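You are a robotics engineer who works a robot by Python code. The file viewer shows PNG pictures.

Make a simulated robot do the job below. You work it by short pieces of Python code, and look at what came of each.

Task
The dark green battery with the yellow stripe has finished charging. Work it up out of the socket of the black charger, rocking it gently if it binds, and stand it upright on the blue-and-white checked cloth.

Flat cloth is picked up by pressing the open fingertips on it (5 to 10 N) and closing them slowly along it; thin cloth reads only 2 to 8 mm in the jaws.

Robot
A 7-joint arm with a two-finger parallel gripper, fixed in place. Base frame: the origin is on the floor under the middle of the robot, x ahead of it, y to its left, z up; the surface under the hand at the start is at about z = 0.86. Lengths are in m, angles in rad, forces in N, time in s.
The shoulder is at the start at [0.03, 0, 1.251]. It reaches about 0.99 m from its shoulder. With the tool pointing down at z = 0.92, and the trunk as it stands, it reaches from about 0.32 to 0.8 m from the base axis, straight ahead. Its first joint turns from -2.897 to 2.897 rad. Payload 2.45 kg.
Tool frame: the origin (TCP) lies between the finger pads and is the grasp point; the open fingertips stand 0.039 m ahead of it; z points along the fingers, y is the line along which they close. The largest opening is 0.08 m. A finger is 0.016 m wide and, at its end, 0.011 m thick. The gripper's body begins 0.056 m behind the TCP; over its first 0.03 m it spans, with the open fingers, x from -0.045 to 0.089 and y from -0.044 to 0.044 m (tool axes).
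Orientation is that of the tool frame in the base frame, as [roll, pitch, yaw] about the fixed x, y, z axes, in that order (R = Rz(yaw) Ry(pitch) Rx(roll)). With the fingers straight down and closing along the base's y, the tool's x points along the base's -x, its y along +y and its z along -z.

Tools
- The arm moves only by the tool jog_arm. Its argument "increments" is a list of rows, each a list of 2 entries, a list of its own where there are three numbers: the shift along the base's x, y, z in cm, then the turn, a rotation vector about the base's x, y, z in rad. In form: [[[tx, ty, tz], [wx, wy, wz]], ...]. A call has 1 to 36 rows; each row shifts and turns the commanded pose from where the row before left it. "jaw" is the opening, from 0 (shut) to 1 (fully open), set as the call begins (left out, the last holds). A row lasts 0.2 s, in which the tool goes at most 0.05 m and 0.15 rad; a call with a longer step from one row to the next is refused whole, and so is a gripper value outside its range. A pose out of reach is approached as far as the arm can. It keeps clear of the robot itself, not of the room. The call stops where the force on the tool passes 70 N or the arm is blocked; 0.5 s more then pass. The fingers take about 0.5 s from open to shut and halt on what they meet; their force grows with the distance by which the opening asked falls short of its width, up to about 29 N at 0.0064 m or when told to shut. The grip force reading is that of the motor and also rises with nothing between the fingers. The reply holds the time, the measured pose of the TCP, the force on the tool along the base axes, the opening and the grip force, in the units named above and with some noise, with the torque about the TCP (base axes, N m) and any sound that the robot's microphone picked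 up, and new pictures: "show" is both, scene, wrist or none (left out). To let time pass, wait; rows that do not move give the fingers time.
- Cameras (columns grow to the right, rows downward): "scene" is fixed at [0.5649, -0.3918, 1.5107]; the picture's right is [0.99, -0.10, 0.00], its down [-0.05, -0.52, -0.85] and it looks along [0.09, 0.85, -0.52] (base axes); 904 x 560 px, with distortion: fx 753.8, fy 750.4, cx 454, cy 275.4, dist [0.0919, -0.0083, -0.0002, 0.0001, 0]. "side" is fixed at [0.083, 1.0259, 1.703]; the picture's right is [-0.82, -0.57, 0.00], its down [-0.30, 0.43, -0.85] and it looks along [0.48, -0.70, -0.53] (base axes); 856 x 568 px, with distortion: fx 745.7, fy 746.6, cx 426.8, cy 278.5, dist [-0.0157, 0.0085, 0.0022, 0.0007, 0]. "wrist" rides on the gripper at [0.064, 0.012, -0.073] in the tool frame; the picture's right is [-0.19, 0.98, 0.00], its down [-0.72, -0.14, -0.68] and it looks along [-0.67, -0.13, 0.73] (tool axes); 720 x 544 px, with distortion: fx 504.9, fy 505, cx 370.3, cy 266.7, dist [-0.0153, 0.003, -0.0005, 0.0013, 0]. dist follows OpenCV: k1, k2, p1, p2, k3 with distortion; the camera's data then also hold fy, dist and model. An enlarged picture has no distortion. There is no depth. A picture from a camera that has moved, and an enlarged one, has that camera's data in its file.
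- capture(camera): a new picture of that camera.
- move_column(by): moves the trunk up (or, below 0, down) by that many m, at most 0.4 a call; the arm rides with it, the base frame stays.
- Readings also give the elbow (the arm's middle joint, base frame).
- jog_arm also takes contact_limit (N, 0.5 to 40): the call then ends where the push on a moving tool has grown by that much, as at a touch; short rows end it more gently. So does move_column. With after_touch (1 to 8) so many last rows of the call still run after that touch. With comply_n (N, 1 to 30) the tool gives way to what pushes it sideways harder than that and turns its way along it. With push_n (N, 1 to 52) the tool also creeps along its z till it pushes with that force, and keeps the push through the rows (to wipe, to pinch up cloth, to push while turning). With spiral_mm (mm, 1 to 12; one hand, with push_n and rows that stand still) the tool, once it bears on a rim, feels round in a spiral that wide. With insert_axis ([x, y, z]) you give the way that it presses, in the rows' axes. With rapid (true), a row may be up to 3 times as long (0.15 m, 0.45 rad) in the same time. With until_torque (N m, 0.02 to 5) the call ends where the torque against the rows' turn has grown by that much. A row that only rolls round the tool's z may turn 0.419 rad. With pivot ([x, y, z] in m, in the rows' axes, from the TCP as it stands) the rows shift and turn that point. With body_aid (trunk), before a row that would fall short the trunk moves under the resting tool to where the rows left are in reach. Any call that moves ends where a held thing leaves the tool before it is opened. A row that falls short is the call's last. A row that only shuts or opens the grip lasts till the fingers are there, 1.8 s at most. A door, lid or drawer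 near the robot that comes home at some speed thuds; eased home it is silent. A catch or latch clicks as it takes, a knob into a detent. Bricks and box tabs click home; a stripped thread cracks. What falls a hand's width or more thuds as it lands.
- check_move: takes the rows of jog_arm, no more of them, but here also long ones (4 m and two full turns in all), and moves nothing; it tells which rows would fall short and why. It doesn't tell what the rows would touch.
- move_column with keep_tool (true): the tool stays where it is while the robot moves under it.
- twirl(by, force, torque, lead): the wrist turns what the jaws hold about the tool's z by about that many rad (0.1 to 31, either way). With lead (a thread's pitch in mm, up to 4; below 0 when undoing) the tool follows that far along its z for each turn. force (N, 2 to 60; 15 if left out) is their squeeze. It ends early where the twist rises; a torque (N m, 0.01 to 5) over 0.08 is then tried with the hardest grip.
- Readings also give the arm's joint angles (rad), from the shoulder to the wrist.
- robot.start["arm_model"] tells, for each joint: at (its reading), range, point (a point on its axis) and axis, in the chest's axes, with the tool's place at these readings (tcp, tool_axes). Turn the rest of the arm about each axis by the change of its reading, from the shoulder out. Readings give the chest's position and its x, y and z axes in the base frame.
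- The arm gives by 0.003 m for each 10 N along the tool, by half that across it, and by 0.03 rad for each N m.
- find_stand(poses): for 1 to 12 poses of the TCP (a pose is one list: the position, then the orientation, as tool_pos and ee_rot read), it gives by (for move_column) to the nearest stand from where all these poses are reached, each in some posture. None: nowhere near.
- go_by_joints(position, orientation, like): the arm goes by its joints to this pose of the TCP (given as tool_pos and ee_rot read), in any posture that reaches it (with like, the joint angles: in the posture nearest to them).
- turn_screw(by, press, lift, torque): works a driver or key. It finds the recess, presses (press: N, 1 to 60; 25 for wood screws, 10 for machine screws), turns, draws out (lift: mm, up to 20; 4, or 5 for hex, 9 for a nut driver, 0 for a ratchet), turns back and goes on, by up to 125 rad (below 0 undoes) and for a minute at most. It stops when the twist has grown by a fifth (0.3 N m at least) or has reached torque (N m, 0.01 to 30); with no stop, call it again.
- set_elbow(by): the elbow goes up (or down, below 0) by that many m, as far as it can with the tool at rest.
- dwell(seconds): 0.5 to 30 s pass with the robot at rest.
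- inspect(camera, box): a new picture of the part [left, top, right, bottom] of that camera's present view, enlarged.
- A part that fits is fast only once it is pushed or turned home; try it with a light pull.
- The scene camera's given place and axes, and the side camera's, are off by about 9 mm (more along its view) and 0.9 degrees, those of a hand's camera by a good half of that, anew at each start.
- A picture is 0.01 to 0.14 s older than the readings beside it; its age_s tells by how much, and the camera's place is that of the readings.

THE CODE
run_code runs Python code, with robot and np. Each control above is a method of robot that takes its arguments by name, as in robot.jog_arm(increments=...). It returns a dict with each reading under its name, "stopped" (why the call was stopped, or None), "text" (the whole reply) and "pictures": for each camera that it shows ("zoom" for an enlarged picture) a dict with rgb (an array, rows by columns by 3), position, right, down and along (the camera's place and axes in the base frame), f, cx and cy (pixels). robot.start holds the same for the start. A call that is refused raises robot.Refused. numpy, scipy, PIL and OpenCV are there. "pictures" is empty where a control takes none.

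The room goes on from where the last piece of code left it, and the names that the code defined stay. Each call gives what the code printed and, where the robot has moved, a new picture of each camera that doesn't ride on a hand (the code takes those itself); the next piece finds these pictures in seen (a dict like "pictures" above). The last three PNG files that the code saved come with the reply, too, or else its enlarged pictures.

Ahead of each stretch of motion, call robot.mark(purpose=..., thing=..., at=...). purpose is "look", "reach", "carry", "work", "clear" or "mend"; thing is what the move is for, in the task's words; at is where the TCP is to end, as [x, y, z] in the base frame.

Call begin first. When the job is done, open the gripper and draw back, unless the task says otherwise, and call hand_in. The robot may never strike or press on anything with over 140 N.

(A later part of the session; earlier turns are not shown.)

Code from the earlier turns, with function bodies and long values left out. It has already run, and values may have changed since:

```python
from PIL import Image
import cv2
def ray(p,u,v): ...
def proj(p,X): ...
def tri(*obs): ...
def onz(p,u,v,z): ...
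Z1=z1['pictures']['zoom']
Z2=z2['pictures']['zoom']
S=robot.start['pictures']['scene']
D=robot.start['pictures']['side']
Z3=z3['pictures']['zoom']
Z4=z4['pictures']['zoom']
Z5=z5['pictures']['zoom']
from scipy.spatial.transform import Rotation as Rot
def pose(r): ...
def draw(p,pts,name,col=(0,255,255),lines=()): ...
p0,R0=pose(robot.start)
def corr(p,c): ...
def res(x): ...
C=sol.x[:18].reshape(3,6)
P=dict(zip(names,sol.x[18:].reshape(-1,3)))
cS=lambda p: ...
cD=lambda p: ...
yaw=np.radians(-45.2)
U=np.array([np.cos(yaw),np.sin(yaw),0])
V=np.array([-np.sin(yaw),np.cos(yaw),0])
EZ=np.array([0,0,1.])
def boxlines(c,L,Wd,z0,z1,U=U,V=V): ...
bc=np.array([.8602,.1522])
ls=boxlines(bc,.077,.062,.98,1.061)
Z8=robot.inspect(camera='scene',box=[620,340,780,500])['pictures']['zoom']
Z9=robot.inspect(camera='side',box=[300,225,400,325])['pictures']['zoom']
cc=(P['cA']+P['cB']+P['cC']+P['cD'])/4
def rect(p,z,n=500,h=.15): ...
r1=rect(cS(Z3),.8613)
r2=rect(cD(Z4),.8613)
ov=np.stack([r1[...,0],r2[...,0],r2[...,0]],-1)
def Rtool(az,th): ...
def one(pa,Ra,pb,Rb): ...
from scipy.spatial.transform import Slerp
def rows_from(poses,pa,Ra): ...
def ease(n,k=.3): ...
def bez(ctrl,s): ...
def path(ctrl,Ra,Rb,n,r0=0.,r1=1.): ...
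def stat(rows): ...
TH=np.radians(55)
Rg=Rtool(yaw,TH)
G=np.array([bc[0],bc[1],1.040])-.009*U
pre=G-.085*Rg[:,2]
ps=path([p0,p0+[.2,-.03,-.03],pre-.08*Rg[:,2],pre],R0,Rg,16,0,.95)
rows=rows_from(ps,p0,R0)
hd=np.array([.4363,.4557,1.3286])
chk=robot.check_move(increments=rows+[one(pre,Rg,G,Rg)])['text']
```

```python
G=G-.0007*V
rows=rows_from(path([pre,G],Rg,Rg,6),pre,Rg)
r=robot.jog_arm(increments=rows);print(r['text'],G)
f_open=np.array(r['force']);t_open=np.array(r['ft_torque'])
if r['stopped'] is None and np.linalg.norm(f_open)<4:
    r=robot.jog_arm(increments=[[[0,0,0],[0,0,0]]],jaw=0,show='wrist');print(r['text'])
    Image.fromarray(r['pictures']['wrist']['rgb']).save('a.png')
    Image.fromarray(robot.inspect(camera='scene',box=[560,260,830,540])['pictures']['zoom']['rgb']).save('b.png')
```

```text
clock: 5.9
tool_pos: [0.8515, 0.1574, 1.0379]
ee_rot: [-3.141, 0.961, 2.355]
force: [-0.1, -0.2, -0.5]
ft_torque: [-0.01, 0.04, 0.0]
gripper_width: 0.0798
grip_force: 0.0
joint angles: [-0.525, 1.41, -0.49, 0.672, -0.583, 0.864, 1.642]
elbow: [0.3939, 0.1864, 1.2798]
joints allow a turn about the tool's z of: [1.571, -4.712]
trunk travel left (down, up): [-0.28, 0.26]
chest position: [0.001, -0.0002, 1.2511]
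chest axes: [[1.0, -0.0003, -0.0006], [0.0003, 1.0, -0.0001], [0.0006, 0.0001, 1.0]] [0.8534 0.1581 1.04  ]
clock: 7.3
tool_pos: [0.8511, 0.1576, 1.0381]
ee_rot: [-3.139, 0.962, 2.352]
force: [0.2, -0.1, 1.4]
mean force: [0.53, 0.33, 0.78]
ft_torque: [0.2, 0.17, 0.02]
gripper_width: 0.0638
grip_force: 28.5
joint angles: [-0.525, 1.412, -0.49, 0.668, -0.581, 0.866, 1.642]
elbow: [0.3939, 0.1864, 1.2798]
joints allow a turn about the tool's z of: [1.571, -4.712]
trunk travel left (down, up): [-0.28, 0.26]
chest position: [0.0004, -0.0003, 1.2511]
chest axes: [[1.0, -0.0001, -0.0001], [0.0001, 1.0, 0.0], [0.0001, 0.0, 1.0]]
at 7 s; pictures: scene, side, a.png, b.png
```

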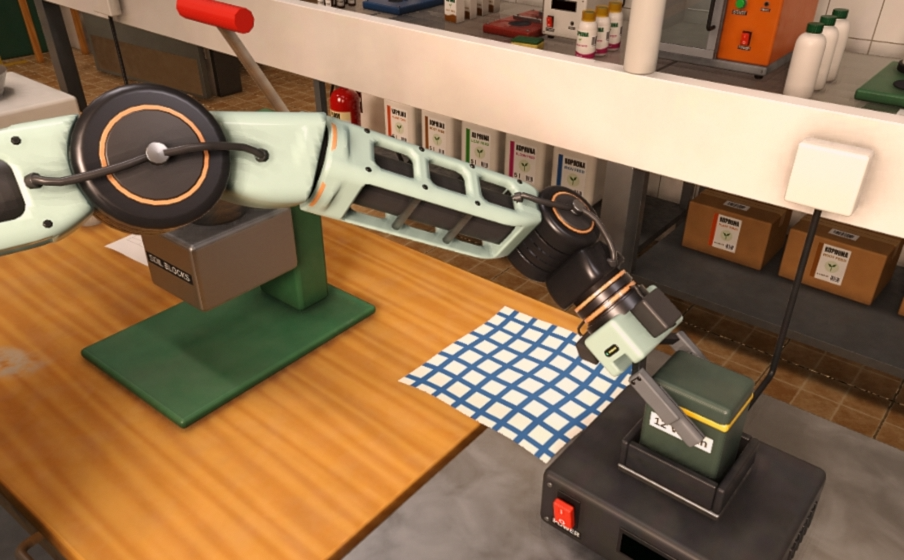

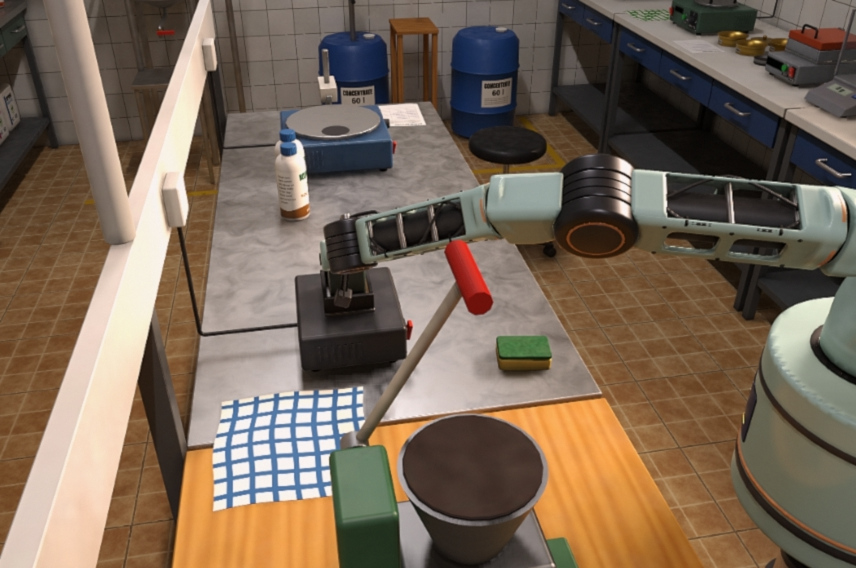

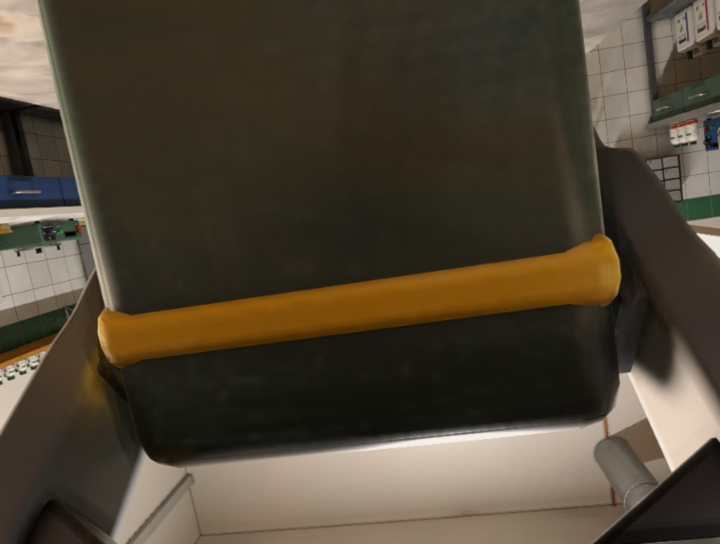

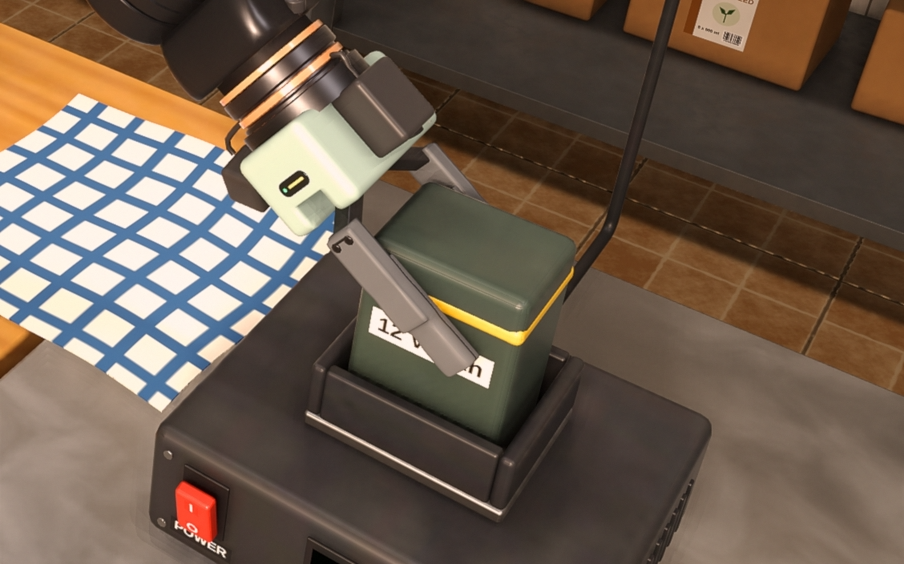

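```python
Wg=r['pictures']['wrist'];pg,Rgm=pose(r)
robot.mark(purpose='work',thing='dark green battery with the yellow stripe',at=[float(G[0]),float(G[1]),float(G[2]+.06)])
r=robot.jog_arm(increments=[[[0,0,.2],[0,0,0]]]*8+[[[0,0,.4],[0,0,0]]]*11,contact_limit=14,show='wrist');print(r['text'])
Image.fromarray(r['pictures']['wrist']['rgb']).save('a.png')
Image.fromarray(robot.inspect(camera='scene',box=[560,260,830,540])['pictures']['zoom']['rgb']).save('b.png')
```

```text
clock: 12.3
tool_pos: [0.8542, 0.1577, 1.101]
ee_rot: [3.141, 0.96, 2.354]
force: [-0.4, -0.2, -5.9]
ft_torque: [0.06, 0.03, 0.03]
gripper_width: 0.0638
grip_force: 28.4
joint angles: [-0.532, 1.306, -0.483, 0.721, -0.572, 0.887, 1.578]
elbow: [0.3874, 0.1881, 1.3229]
joints allow a turn about the tool's z of: [1.571, -4.712]
trunk travel left (down, up): [-0.28, 0.26]
chest position: [0.0011, -0.0, 1.2511]
chest axes: [[1.0, -0.0001, -0.0007], [0.0001, 1.0, -0.0002], [0.0007, 0.0002, 1.0]]
at 12 s; pictures: scene, side, a.png, b.png
```

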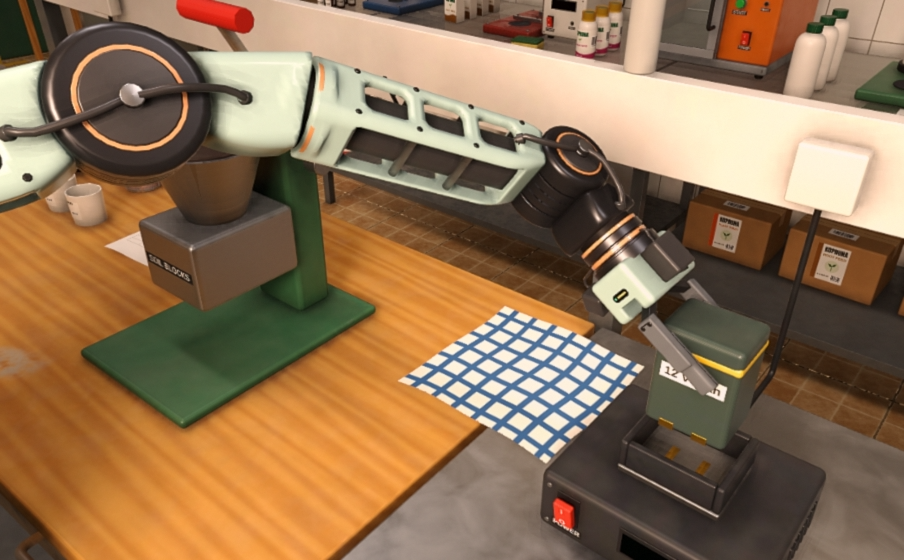

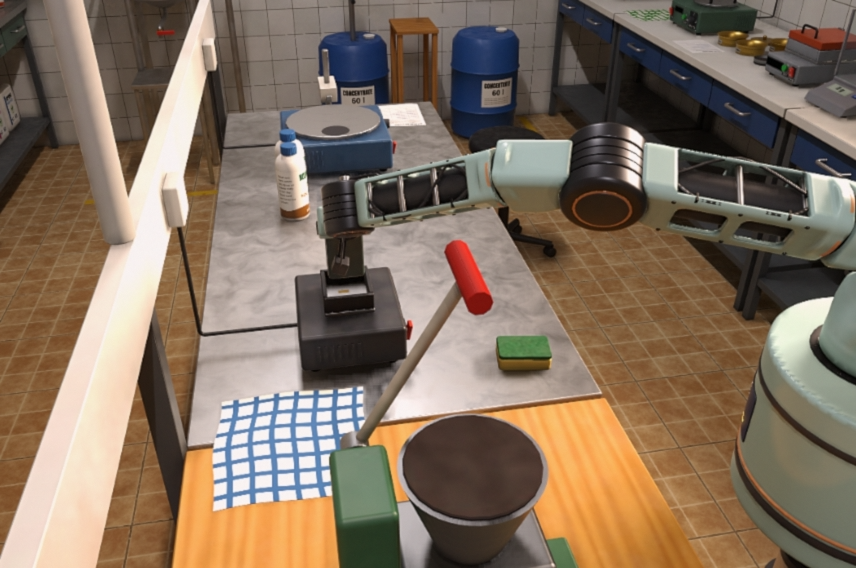

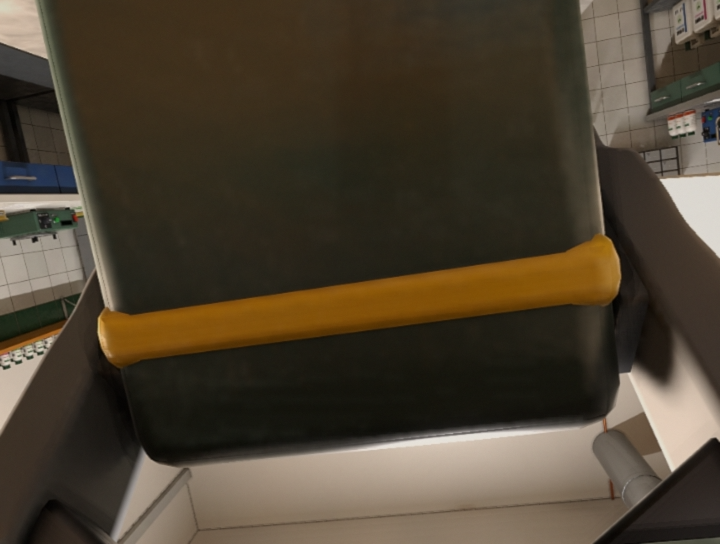

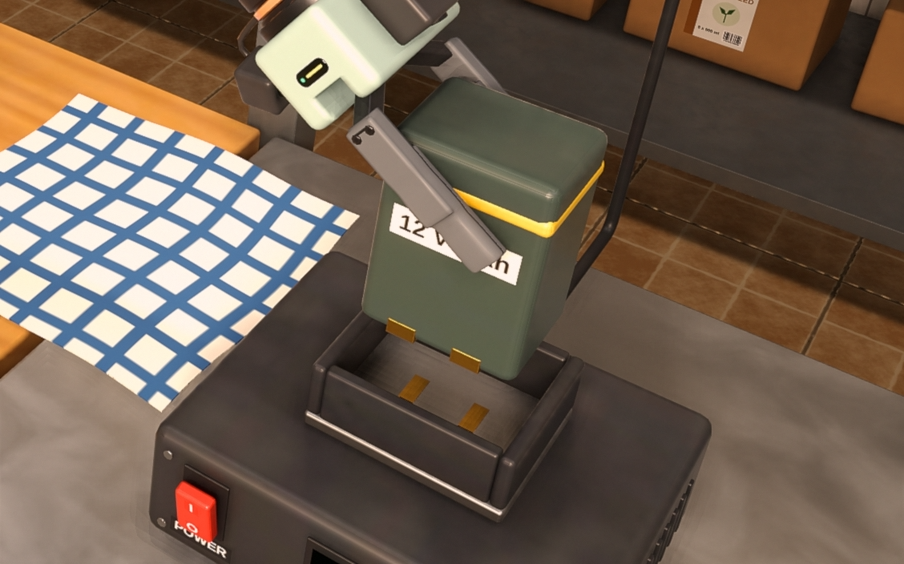

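```python
p2,R2=pose(r);q2=np.array(r['joint angles'])
Z10=robot.inspect(camera='scene',box=[620,280,800,480])['pictures']['zoom']
d=p2-pg
draw(cS(Z10),[[*(bc+d[:2]),1.061+d[2]]],'a.png',lines=boxlines(bc+d[:2]-.0007*V[:2],.077,.063,.953+d[2],1.061+d[2]))
am=robot.start['arm_model'];AT=np.array(am['at']);PT=np.array(am['point']);AX=np.array(am['axis']);CH=np.array([0.0006,-0.0002,1.2511])
def fk(q):
    Rm=np.eye(3);t=np.zeros(3);pts=[];axs=[]
    for i in range(7):
        pts.append(Rm@PT[i]+t+CH);axs.append(Rm@AX[i])
        Ri=Rot.from_rotvec(AX[i]/np.linalg.norm(AX[i])*(q[i]-AT[i])).as_matrix()
        t=Rm@(PT[i]-Ri@PT[i])+t;Rm=Rm@Ri
    return Rm@np.array(am['tcp'])+t+CH,Rm@np.array(am['tool_axes']).T,np.array(pts),np.array(axs)
def ik(q,p,R):
    q=q.copy()
    for _ in range(60):
        pp,RR,pt,ax=fk(q);e=np.r_[p-pp,.3*Rot.from_matrix(R@RR.T).as_rotvec()]
        if np.linalg.norm(e)<1e-5:break
        J=np.vstack([np.cross(ax,pp-pt).T,.3*ax.T]);q+=.5*J.T@np.linalg.solve(J@J.T+1e-5*np.eye(6),e)
    return q
print(fk(q2)[0],p2)
def seg(a,b,n=20):return np.linspace(a,b,n)
lever=np.vstack([seg([.3622,.5273,1.329],[.4363,.4557,1.329]),seg([.4917,.5742,1.1217],[.40,.4915,1.329])])
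print('plate',[onz(cS(S),*x,.872) for x in((376,308),(184,422),(82,350))])
print('column foot',onz(cS(S),298,311,.875),onz(cS(S),328,295,.875))
col=seg(onz(cS(S),328,295,.875),onz(cS(S),328,295,.875)+[0,0,.28])
obs=np.vstack([lever,col])
place_c=cc-.04*U+.005*V
for azd in(0,10,20,30,45):
    az=np.radians(azd);Rp=Rtool(az,TH);u=np.array([np.cos(az),np.sin(az),0])
    Pp=np.array([place_c[0],place_c[1],.8613+.085+.015])-.009*u
    ps=path([p2,p2+[-.04,.1,.02],Pp+[0,0,.17],Pp],R2,Rp,16,0,.8)
    q=q2.copy();md=9;mq=0;out=[]
    for p,R in ps:
        qn=ik(q,p,R);mq=max(mq,abs(qn-q).max());q=qn
        pp,RR,pt,ax=fk(q);arm=np.vstack([seg(pt[1],pt[3]),seg(pt[3],pt[5]),seg(pt[5],pp)])
        md=min(md,np.linalg.norm(arm[:,None]-obs[None],axis=2).min());out.append(q[4:])
    print(azd,'clear',round(md,3),'max dq',round(mq,2),q.round(2),pt[3].round(3),'min|q6|',np.abs(np.array(out)[:,1]).min().round(2))
```

```text
[0.8526 0.1576 1.1014] [0.8542 0.1577 1.101 ]
plate [array([0.5502, 0.5905, 0.872 ]), array([0.3144, 0.357 , 0.872 ]), array([0.1472, 0.5226, 0.872 ])]
column foot [0.4333 0.5886 0.875 ] [0.4762 0.6301 0.875 ]
0 clear 0.102 max dq 0.08 [-1.04  1.41 -0.65  1.07 -0.8   0.24  1.84] [0.258 0.336 1.286] min|q6| 0.24
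10 clear 0.112 max dq 0.11 [-1.1   1.45 -0.83  1.17 -0.74 -0.04  1.82] [0.239 0.349 1.275] min|q6| 0.03
20 clear 0.122 max dq 0.14 [-1.12  1.47 -0.91  1.23 -0.6  -0.27  1.63] [0.237 0.35  1.269] min|q6| 0.03
30 clear 0.134 max dq 0.14 [-1.06  1.44 -0.86  1.26 -0.57 -0.44  1.42] [0.255 0.339 1.28 ] min|q6| 0.06
45 clear 0.156 max dq 0.16 [-0.92  1.38 -0.72  1.24 -0.72 -0.64  1.2 ] [0.296 0.305 1.299] min|q6| 0.01
at 12 s; pictures: a.png
```

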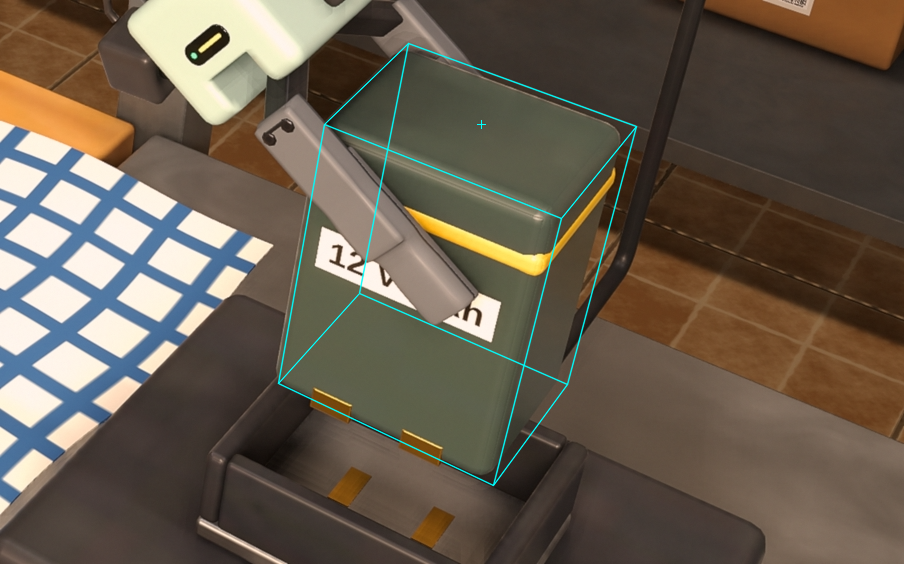

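```python
az=np.radians(44.6);Rp=Rtool(az,TH);u=np.array([np.cos(az),np.sin(az),0])
place_c=cc-.04*U+.005*V
Pp=np.array([place_c[0],place_c[1],.8613+.085+.014])-.009*u
ps=path([p2,p2+[-.03,.11,.02],Pp+[0,0,.17],Pp],R2,Rp,20,0,.8)
rows=rows_from(ps,p2,R2);print(stat(rows))
hop=tri((cS(S),205,142),(cD(D),472,465))[0];print('hopper',hop)
obs2=np.vstack([obs,[hop+.08*np.array([np.cos(a),np.sin(a),0]) for a in np.linspace(0,6.28,24)]])
sh=np.array([.03,0,1.251]);worst=9
for p,R in ps:
    wc=p-.2037*R[:,2];L=np.linalg.norm(wc-sh);e=(wc-sh)/L;a=(.4075**2-.3765**2+L*L)/(2*L);h=np.sqrt(.4075**2-a*a)
    n1=np.cross(EZ,e);n1/=np.linalg.norm(n1);n2=np.cross(e,n1)
    for s in np.linspace(0,np.pi/2,10):
        el=sh+a*e+h*(np.cos(s)*n2+np.sin(s)*n1);arm=np.vstack([seg(sh,el),seg(el,wc),seg(wc,p)])
        worst=min(worst,np.linalg.norm(arm[:,None]-obs2[None],axis=2).min())
print('worst clearance for any elbow',worst)
print([(round(float((p-cc)@U),3),round(float(p[2]-.087),3)) for p,R in ps])
chk=robot.check_move(increments=rows)['text'];print(chk)
if 'every row is in reach' in chk and worst>.14:
    robot.mark(purpose='carry',thing='dark green battery with the yellow stripe',at=[float(Pp[0]),float(Pp[1]),float(Pp[2]-.014)])
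    r=robot.jog_arm(increments=rows,show='wrist');print(r['text'],Pp)
    Image.fromarray(r['pictures']['wrist']['rgb']).save('a.png')
    Image.fromarray(robot.inspect(camera='scene',box=[380,230,680,480])['pictures']['zoom']['rgb']).save('b.png')
```

```text
(np.float64(2.6022392392213516), np.float64(0.12495165531009081))
hopper [0.3484 0.5595 1.1575]
worst clearance for any elbow 0.1380450747941383
[(0.261, 1.015), (0.252, 1.016), (0.238, 1.018), (0.219, 1.021), (0.197, 1.023), (0.173, 1.024), (0.149, 1.024), (0.125, 1.023), (0.1, 1.02), (0.076, 1.015), (0.052, 1.008), (0.029, 0.997), (0.008, 0.984), (-0.01, 0.966), (-0.024, 0.945), (-0.033, 0.922), (-0.038, 0.902), (-0.04, 0.887), (-0.04, 0.877), (-0.04, 0.873)]
every row is in reach
at 12 s; pictures: scene, side
```

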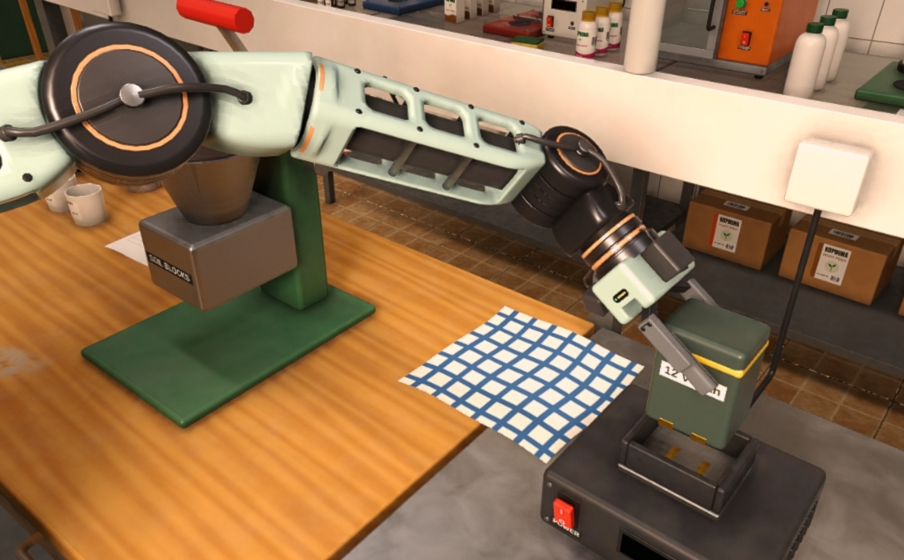

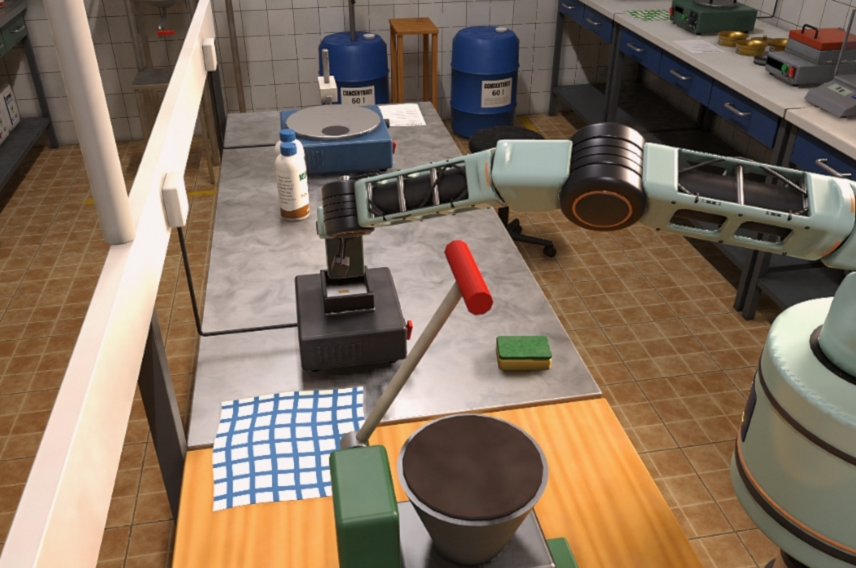

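```python
place_c=cc-.035*U+.005*V
Pp=np.array([place_c[0],place_c[1],.8613+.085+.014])-.009*u
ps=path([p2,p2+[-.05,.085,.012],Pp+[.01,-.02,.125],Pp],R2,Rp,20,0,.8)
rows=rows_from(ps,p2,R2);print(stat(rows))
worst=9
for p,R in ps:
    wc=p-.2037*R[:,2];L=np.linalg.norm(wc-sh);e=(wc-sh)/L;a=(.4075**2-.3765**2+L*L)/(2*L);h=np.sqrt(.4075**2-a*a)
    n1=np.cross(EZ,e);n1/=np.linalg.norm(n1);n2=np.cross(e,n1)
    for s in np.linspace(0,np.pi/2,10):
        el=sh+a*e+h*(np.cos(s)*n2+np.sin(s)*n1);arm=np.vstack([seg(sh,el),seg(el,wc),seg(wc,p)])
        worst=min(worst,np.linalg.norm(arm[:,None]-obs2[None],axis=2).min())
print('worst clearance for any elbow',worst)
prof=[(round(float((p-cc)@U),3),round(float(p[2]-.087),3)) for p,R in ps];print(prof)
chk=robot.check_move(increments=rows)['text'];print(chk)
if 'every row is in reach' in chk and worst>.14 and all(z>.985 for a,z in prof if a>.09):
    robot.mark(purpose='carry',thing='dark green battery with the yellow stripe',at=[float(Pp[0]),float(Pp[1]),float(Pp[2]-.014)])
    r=robot.jog_arm(increments=rows,show='wrist');print(r['text'],Pp)
    Image.fromarray(r['pictures']['wrist']['rgb']).save('a.png')
    Image.fromarray(robot.inspect(camera='scene',box=[380,230,680,480])['pictures']['zoom']['rgb']).save('b.png')
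```

```text
(np.float64(2.4102064142821553), np.float64(0.12495165531009081))
worst clearance for any elbow 0.1413344975973989
[(0.261, 1.014), (0.252, 1.015), (0.238, 1.016), (0.219, 1.017), (0.198, 1.016), (0.176, 1.014), (0.153, 1.011), (0.131, 1.007), (0.109, 1.002), (0.087, 0.995), (0.066, 0.987), (0.046, 0.977), (0.026, 0.965), (0.008, 0.951), (-0.007, 0.934), (-0.02, 0.916), (-0.028, 0.899), (-0.032, 0.885), (-0.034, 0.876), (-0.035, 0.873)]
every row is in reach
clock: 16.8
tool_pos: [0.7199, 0.4468, 0.9604]
ee_rot: [-3.139, 0.963, -2.367]
force: [0.7, -1.0, -6.0]
ft_torque: [-0.03, 0.04, -0.01]
gripper_width: 0.0638
grip_force: 28.8
joint angles: [-0.972, 1.431, -0.843, 1.243, -0.679, -0.688, 1.306]
elbow: [0.2822, 0.3193, 1.2773]
joints allow a turn about the tool's z of: [5.585, -5.061]
trunk travel left (down, up): [-0.28, 0.26]
chest position: [0.0018, -0.001, 1.2497]
chest axes: [[1.0, -0.0001, -0.0007], [0.0001, 1.0, -0.0004], [0.0007, 0.0004, 1.0]] [0.7211 0.4462 0.9603]
at 17 s; pictures: scene, side, a.png, b.png
```

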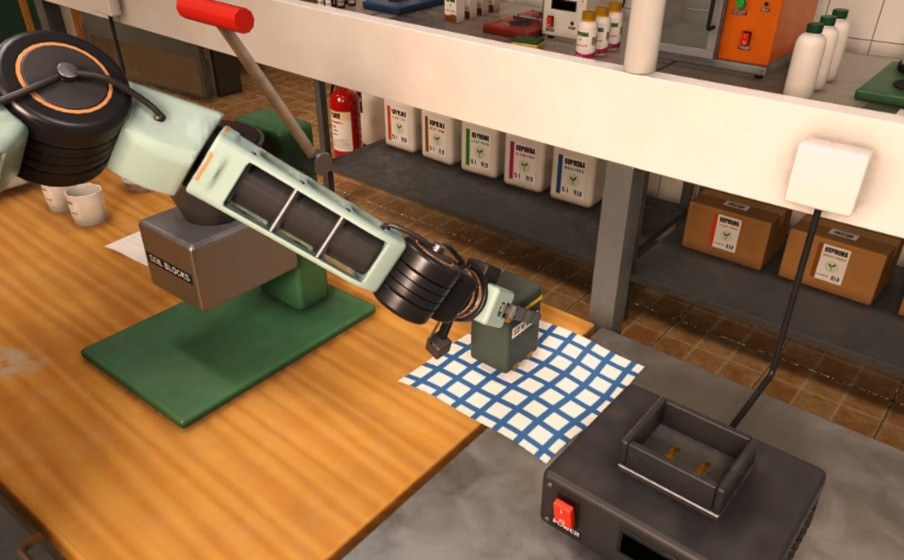

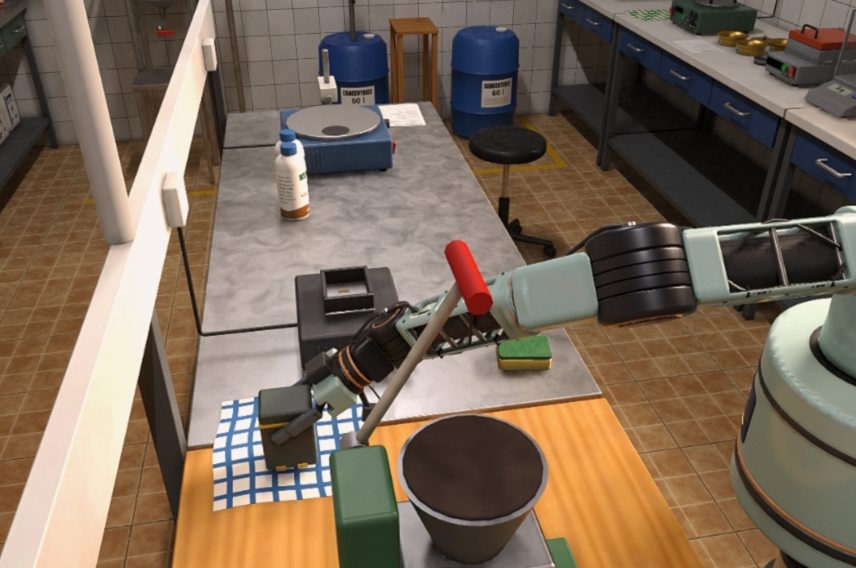

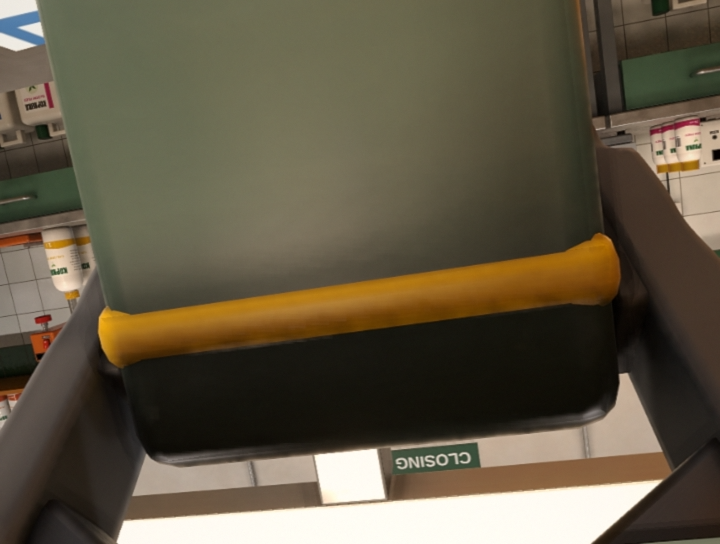

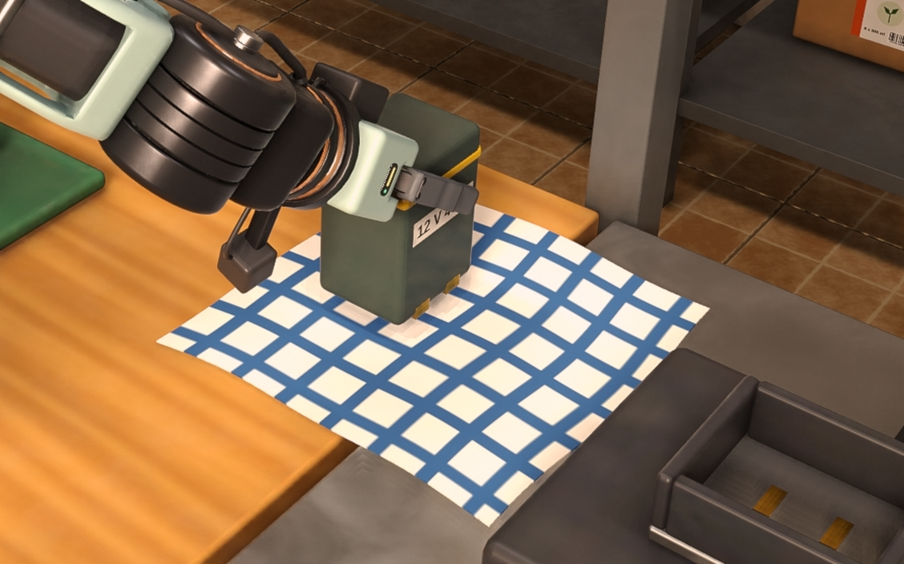

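```python
r=robot.jog_arm(increments=[[[0,0,-.35],[0,0,0]]]*2+[[[0,0,-.15],[0,0,0]]]*11,contact_limit=4);print(r['text'])
Image.fromarray(robot.inspect(camera='scene',box=[420,260,620,420])['pictures']['zoom']['rgb']).save('a.png')
Image.fromarray(robot.inspect(camera='side',box=[200,370,390,520])['pictures']['zoom']['rgb']).save('b.png')
```

```text
clock: 19.2
tool_pos: [0.7189, 0.4464, 0.9484]
ee_rot: [3.138, 0.961, -2.37]
force: [-0.1, -0.3, -4.0]
ft_torque: [0.02, 0.0, -0.01]
gripper_width: 0.0638
grip_force: 28.3
joint angles: [-0.963, 1.45, -0.831, 1.229, -0.656, -0.684, 1.283]
elbow: [0.2836, 0.3201, 1.2731]
joints allow a turn about the tool's z of: [5.585, -5.061]
trunk travel left (down, up): [-0.278, 0.262]
chest position: [0.0017, -0.0011, 1.2497]
chest axes: [[1.0, -0.0001, -0.0006], [0.0001, 1.0, -0.0003], [0.0006, 0.0003, 1.0]]
stopped in row 9: the force on the tool changed by as much as was asked; the commanded pose now lies on the row's line, as far along as the tool got
at 19 s; pictures: scene, side, a.png, b.png
```

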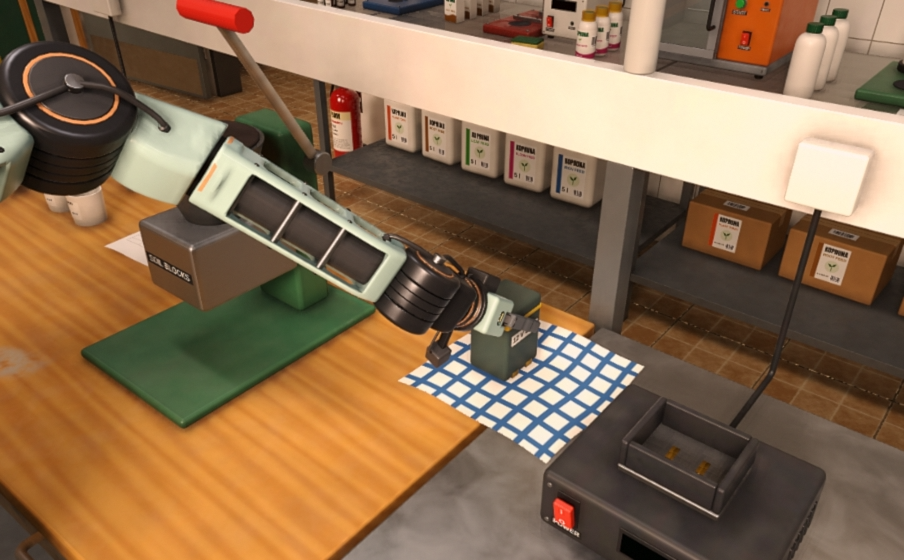

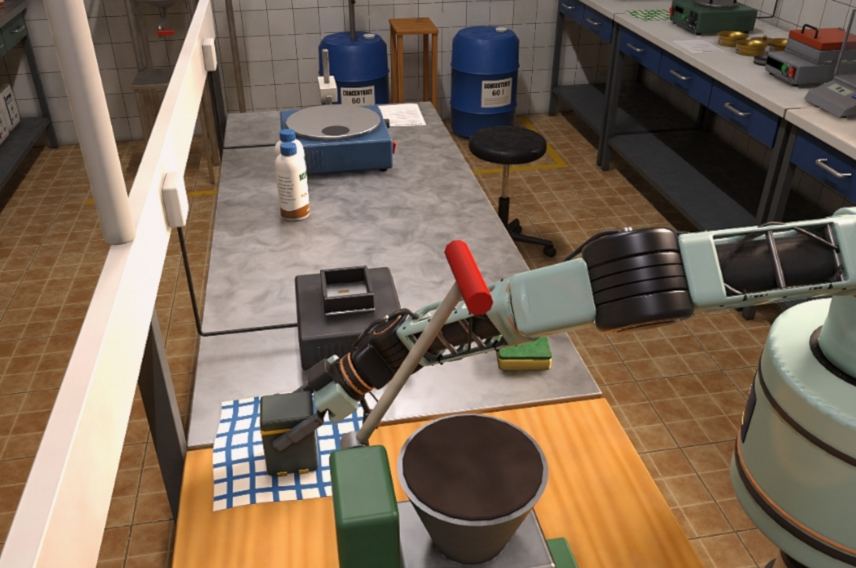

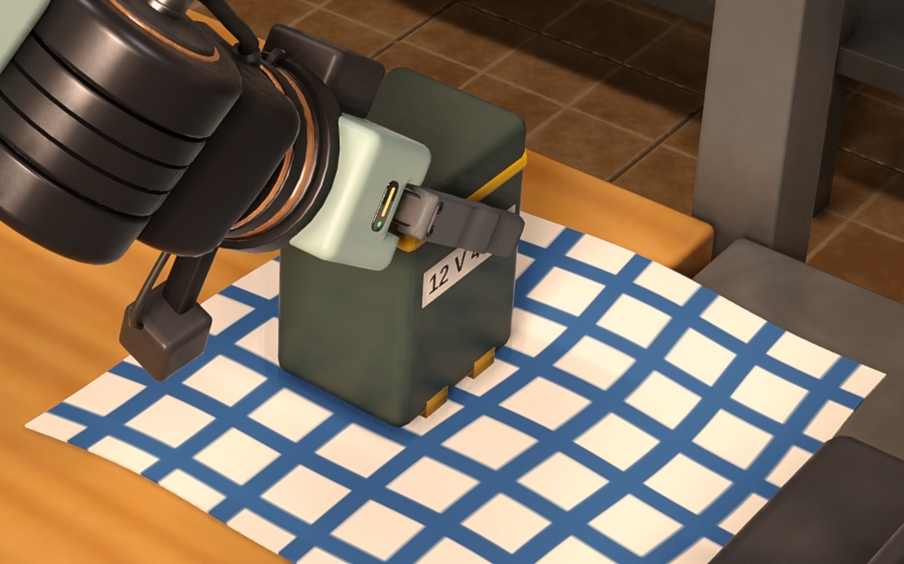

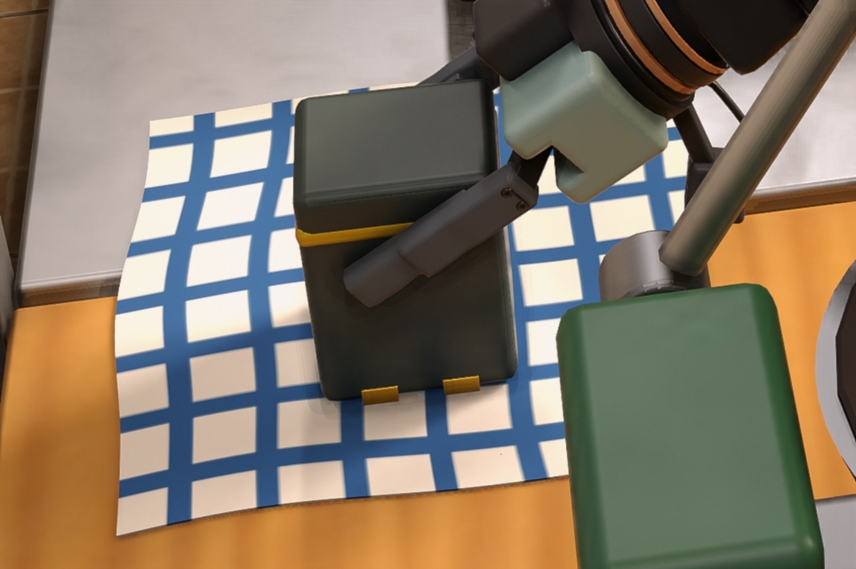

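```python
r=robot.jog_arm(increments=[[[0,0,-.08],[0,0,0]]]);print(r['force'],r['tool_pos'])
p3,R3=pose(r)
end=p3-.11*Rp[:,2]+np.array([0,0,.04])+.02*U
rows=rows_from(path([p3,p3-.08*Rp[:,2],end],Rp,Rp,8),p3,Rp);print(stat(rows))
chk=robot.check_move(increments=rows)['text'];print(chk)
if r['force'][2]>-4.5 and 'every row is in reach' in chk:
    robot.mark(purpose='clear',thing='dark green battery with the yellow stripe',at=[float(x) for x in end])
    r=robot.jog_arm(increments=[[[0,0,0],[0,0,0]]],jaw=1);print(r['gripper_width'],r['force'])
    if r['gripper_width']>.077:
        r=robot.jog_arm(increments=rows,show='wrist');print(r['text'])
        Image.fromarray(r['pictures']['wrist']['rgb']).save('c.png')
Image.fromarray(robot.inspect(camera='scene',box=[380,250,680,480])['pictures']['zoom']['rgb']).save('a.png')
Image.fromarray(robot.inspect(camera='side',box=[200,370,390,520])['pictures']['zoom']['rgb']).save('b.png')
```

```text
[0.9, 1.2, -2.0] [0.7188, 0.4463, 0.9485]
(np.float64(2.2304347397189663), np.float64(1.4256332246731893e-16))
every row is in reach
0.0797 [1.0, -0.4, -0.4]
clock: 22.8
tool_pos: [0.6711, 0.37, 1.0488]
ee_rot: [3.138, 0.961, -2.37]
force: [-0.6, -0.3, -0.3]
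ft_torque: [0.0, -0.01, 0.02]
gripper_width: 0.0797
grip_force: 0.1
joint angles: [-1.056, 1.192, -0.911, 1.663, -0.719, -0.885, 1.185]
elbow: [0.2456, 0.3197, 1.3768]
joints allow a turn about the tool's z of: [5.585, -5.061]
trunk travel left (down, up): [-0.278, 0.262]
chest position: [-0.0006, -0.0009, 1.2505]
chest axes: [[1.0, -0.0001, -0.0003], [0.0001, 1.0, -0.0002], [0.0003, 0.0002, 1.0]]
at 23 s; pictures: scene, side, c.png, a.png, b.png
```

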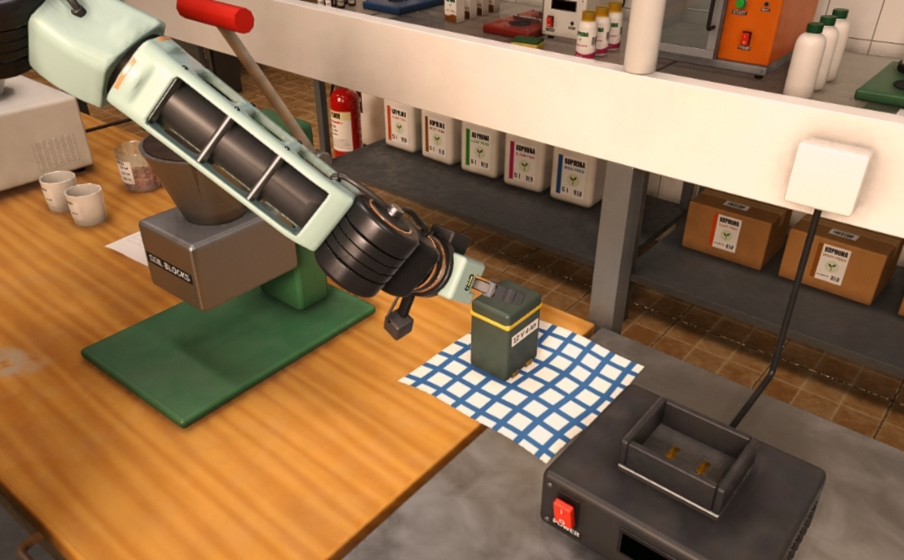

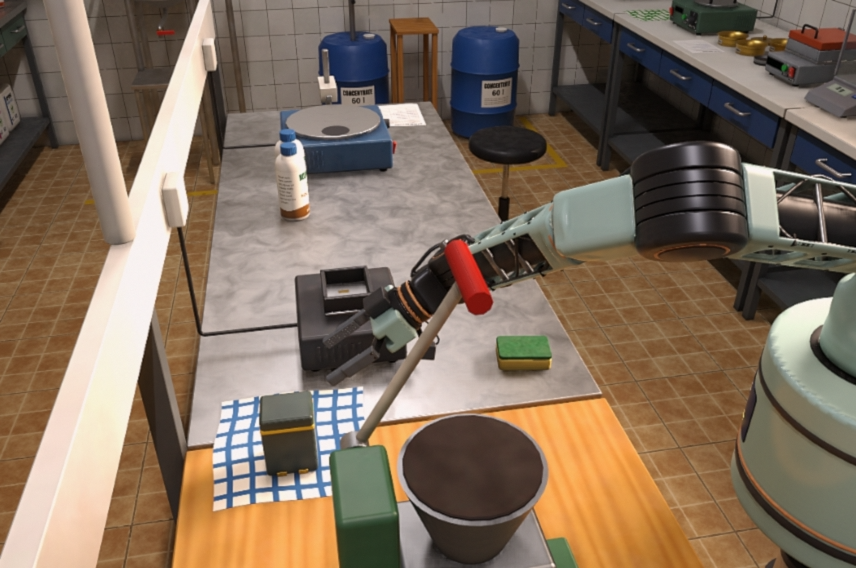

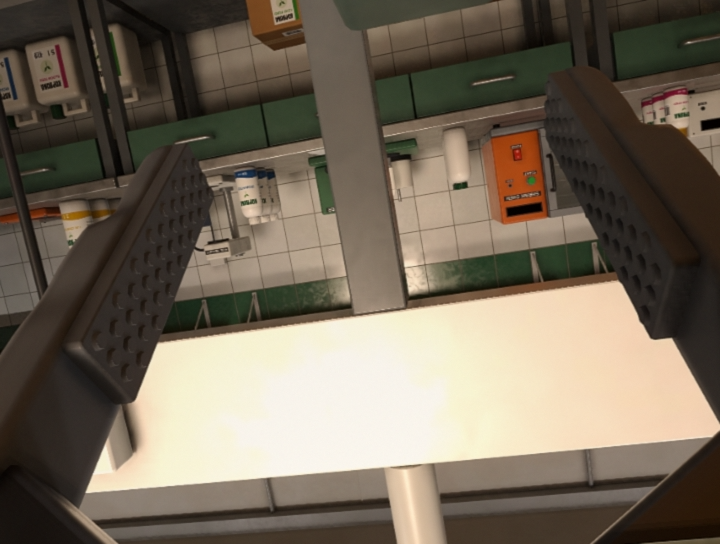

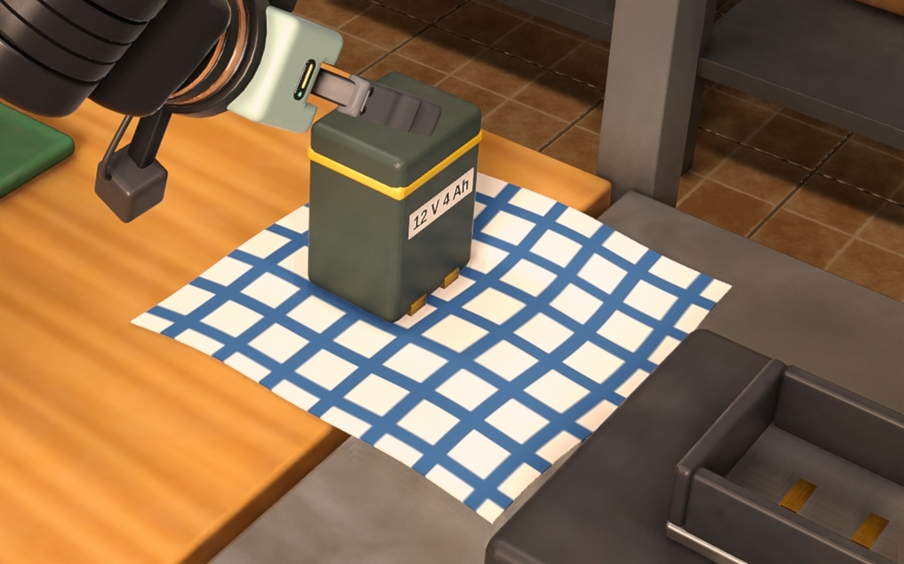

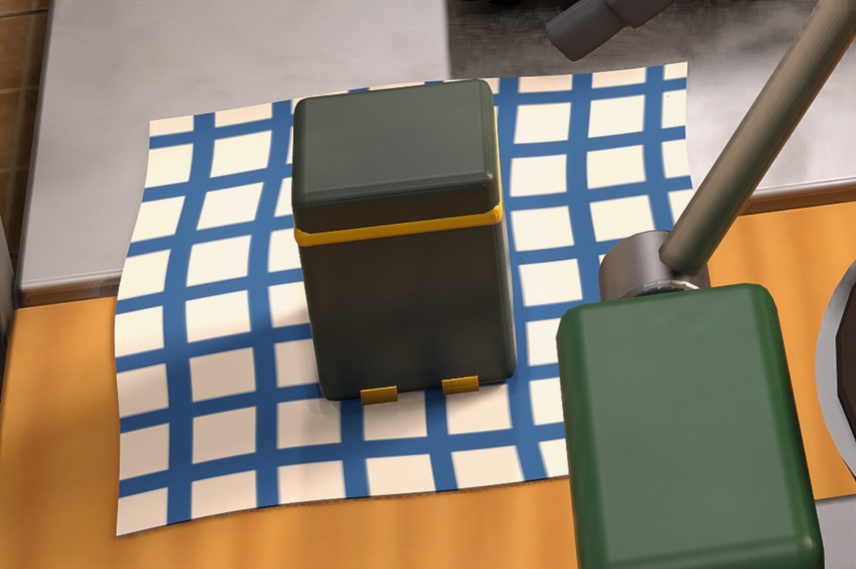

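Request:
hand_in()

```text
Handed in.
```

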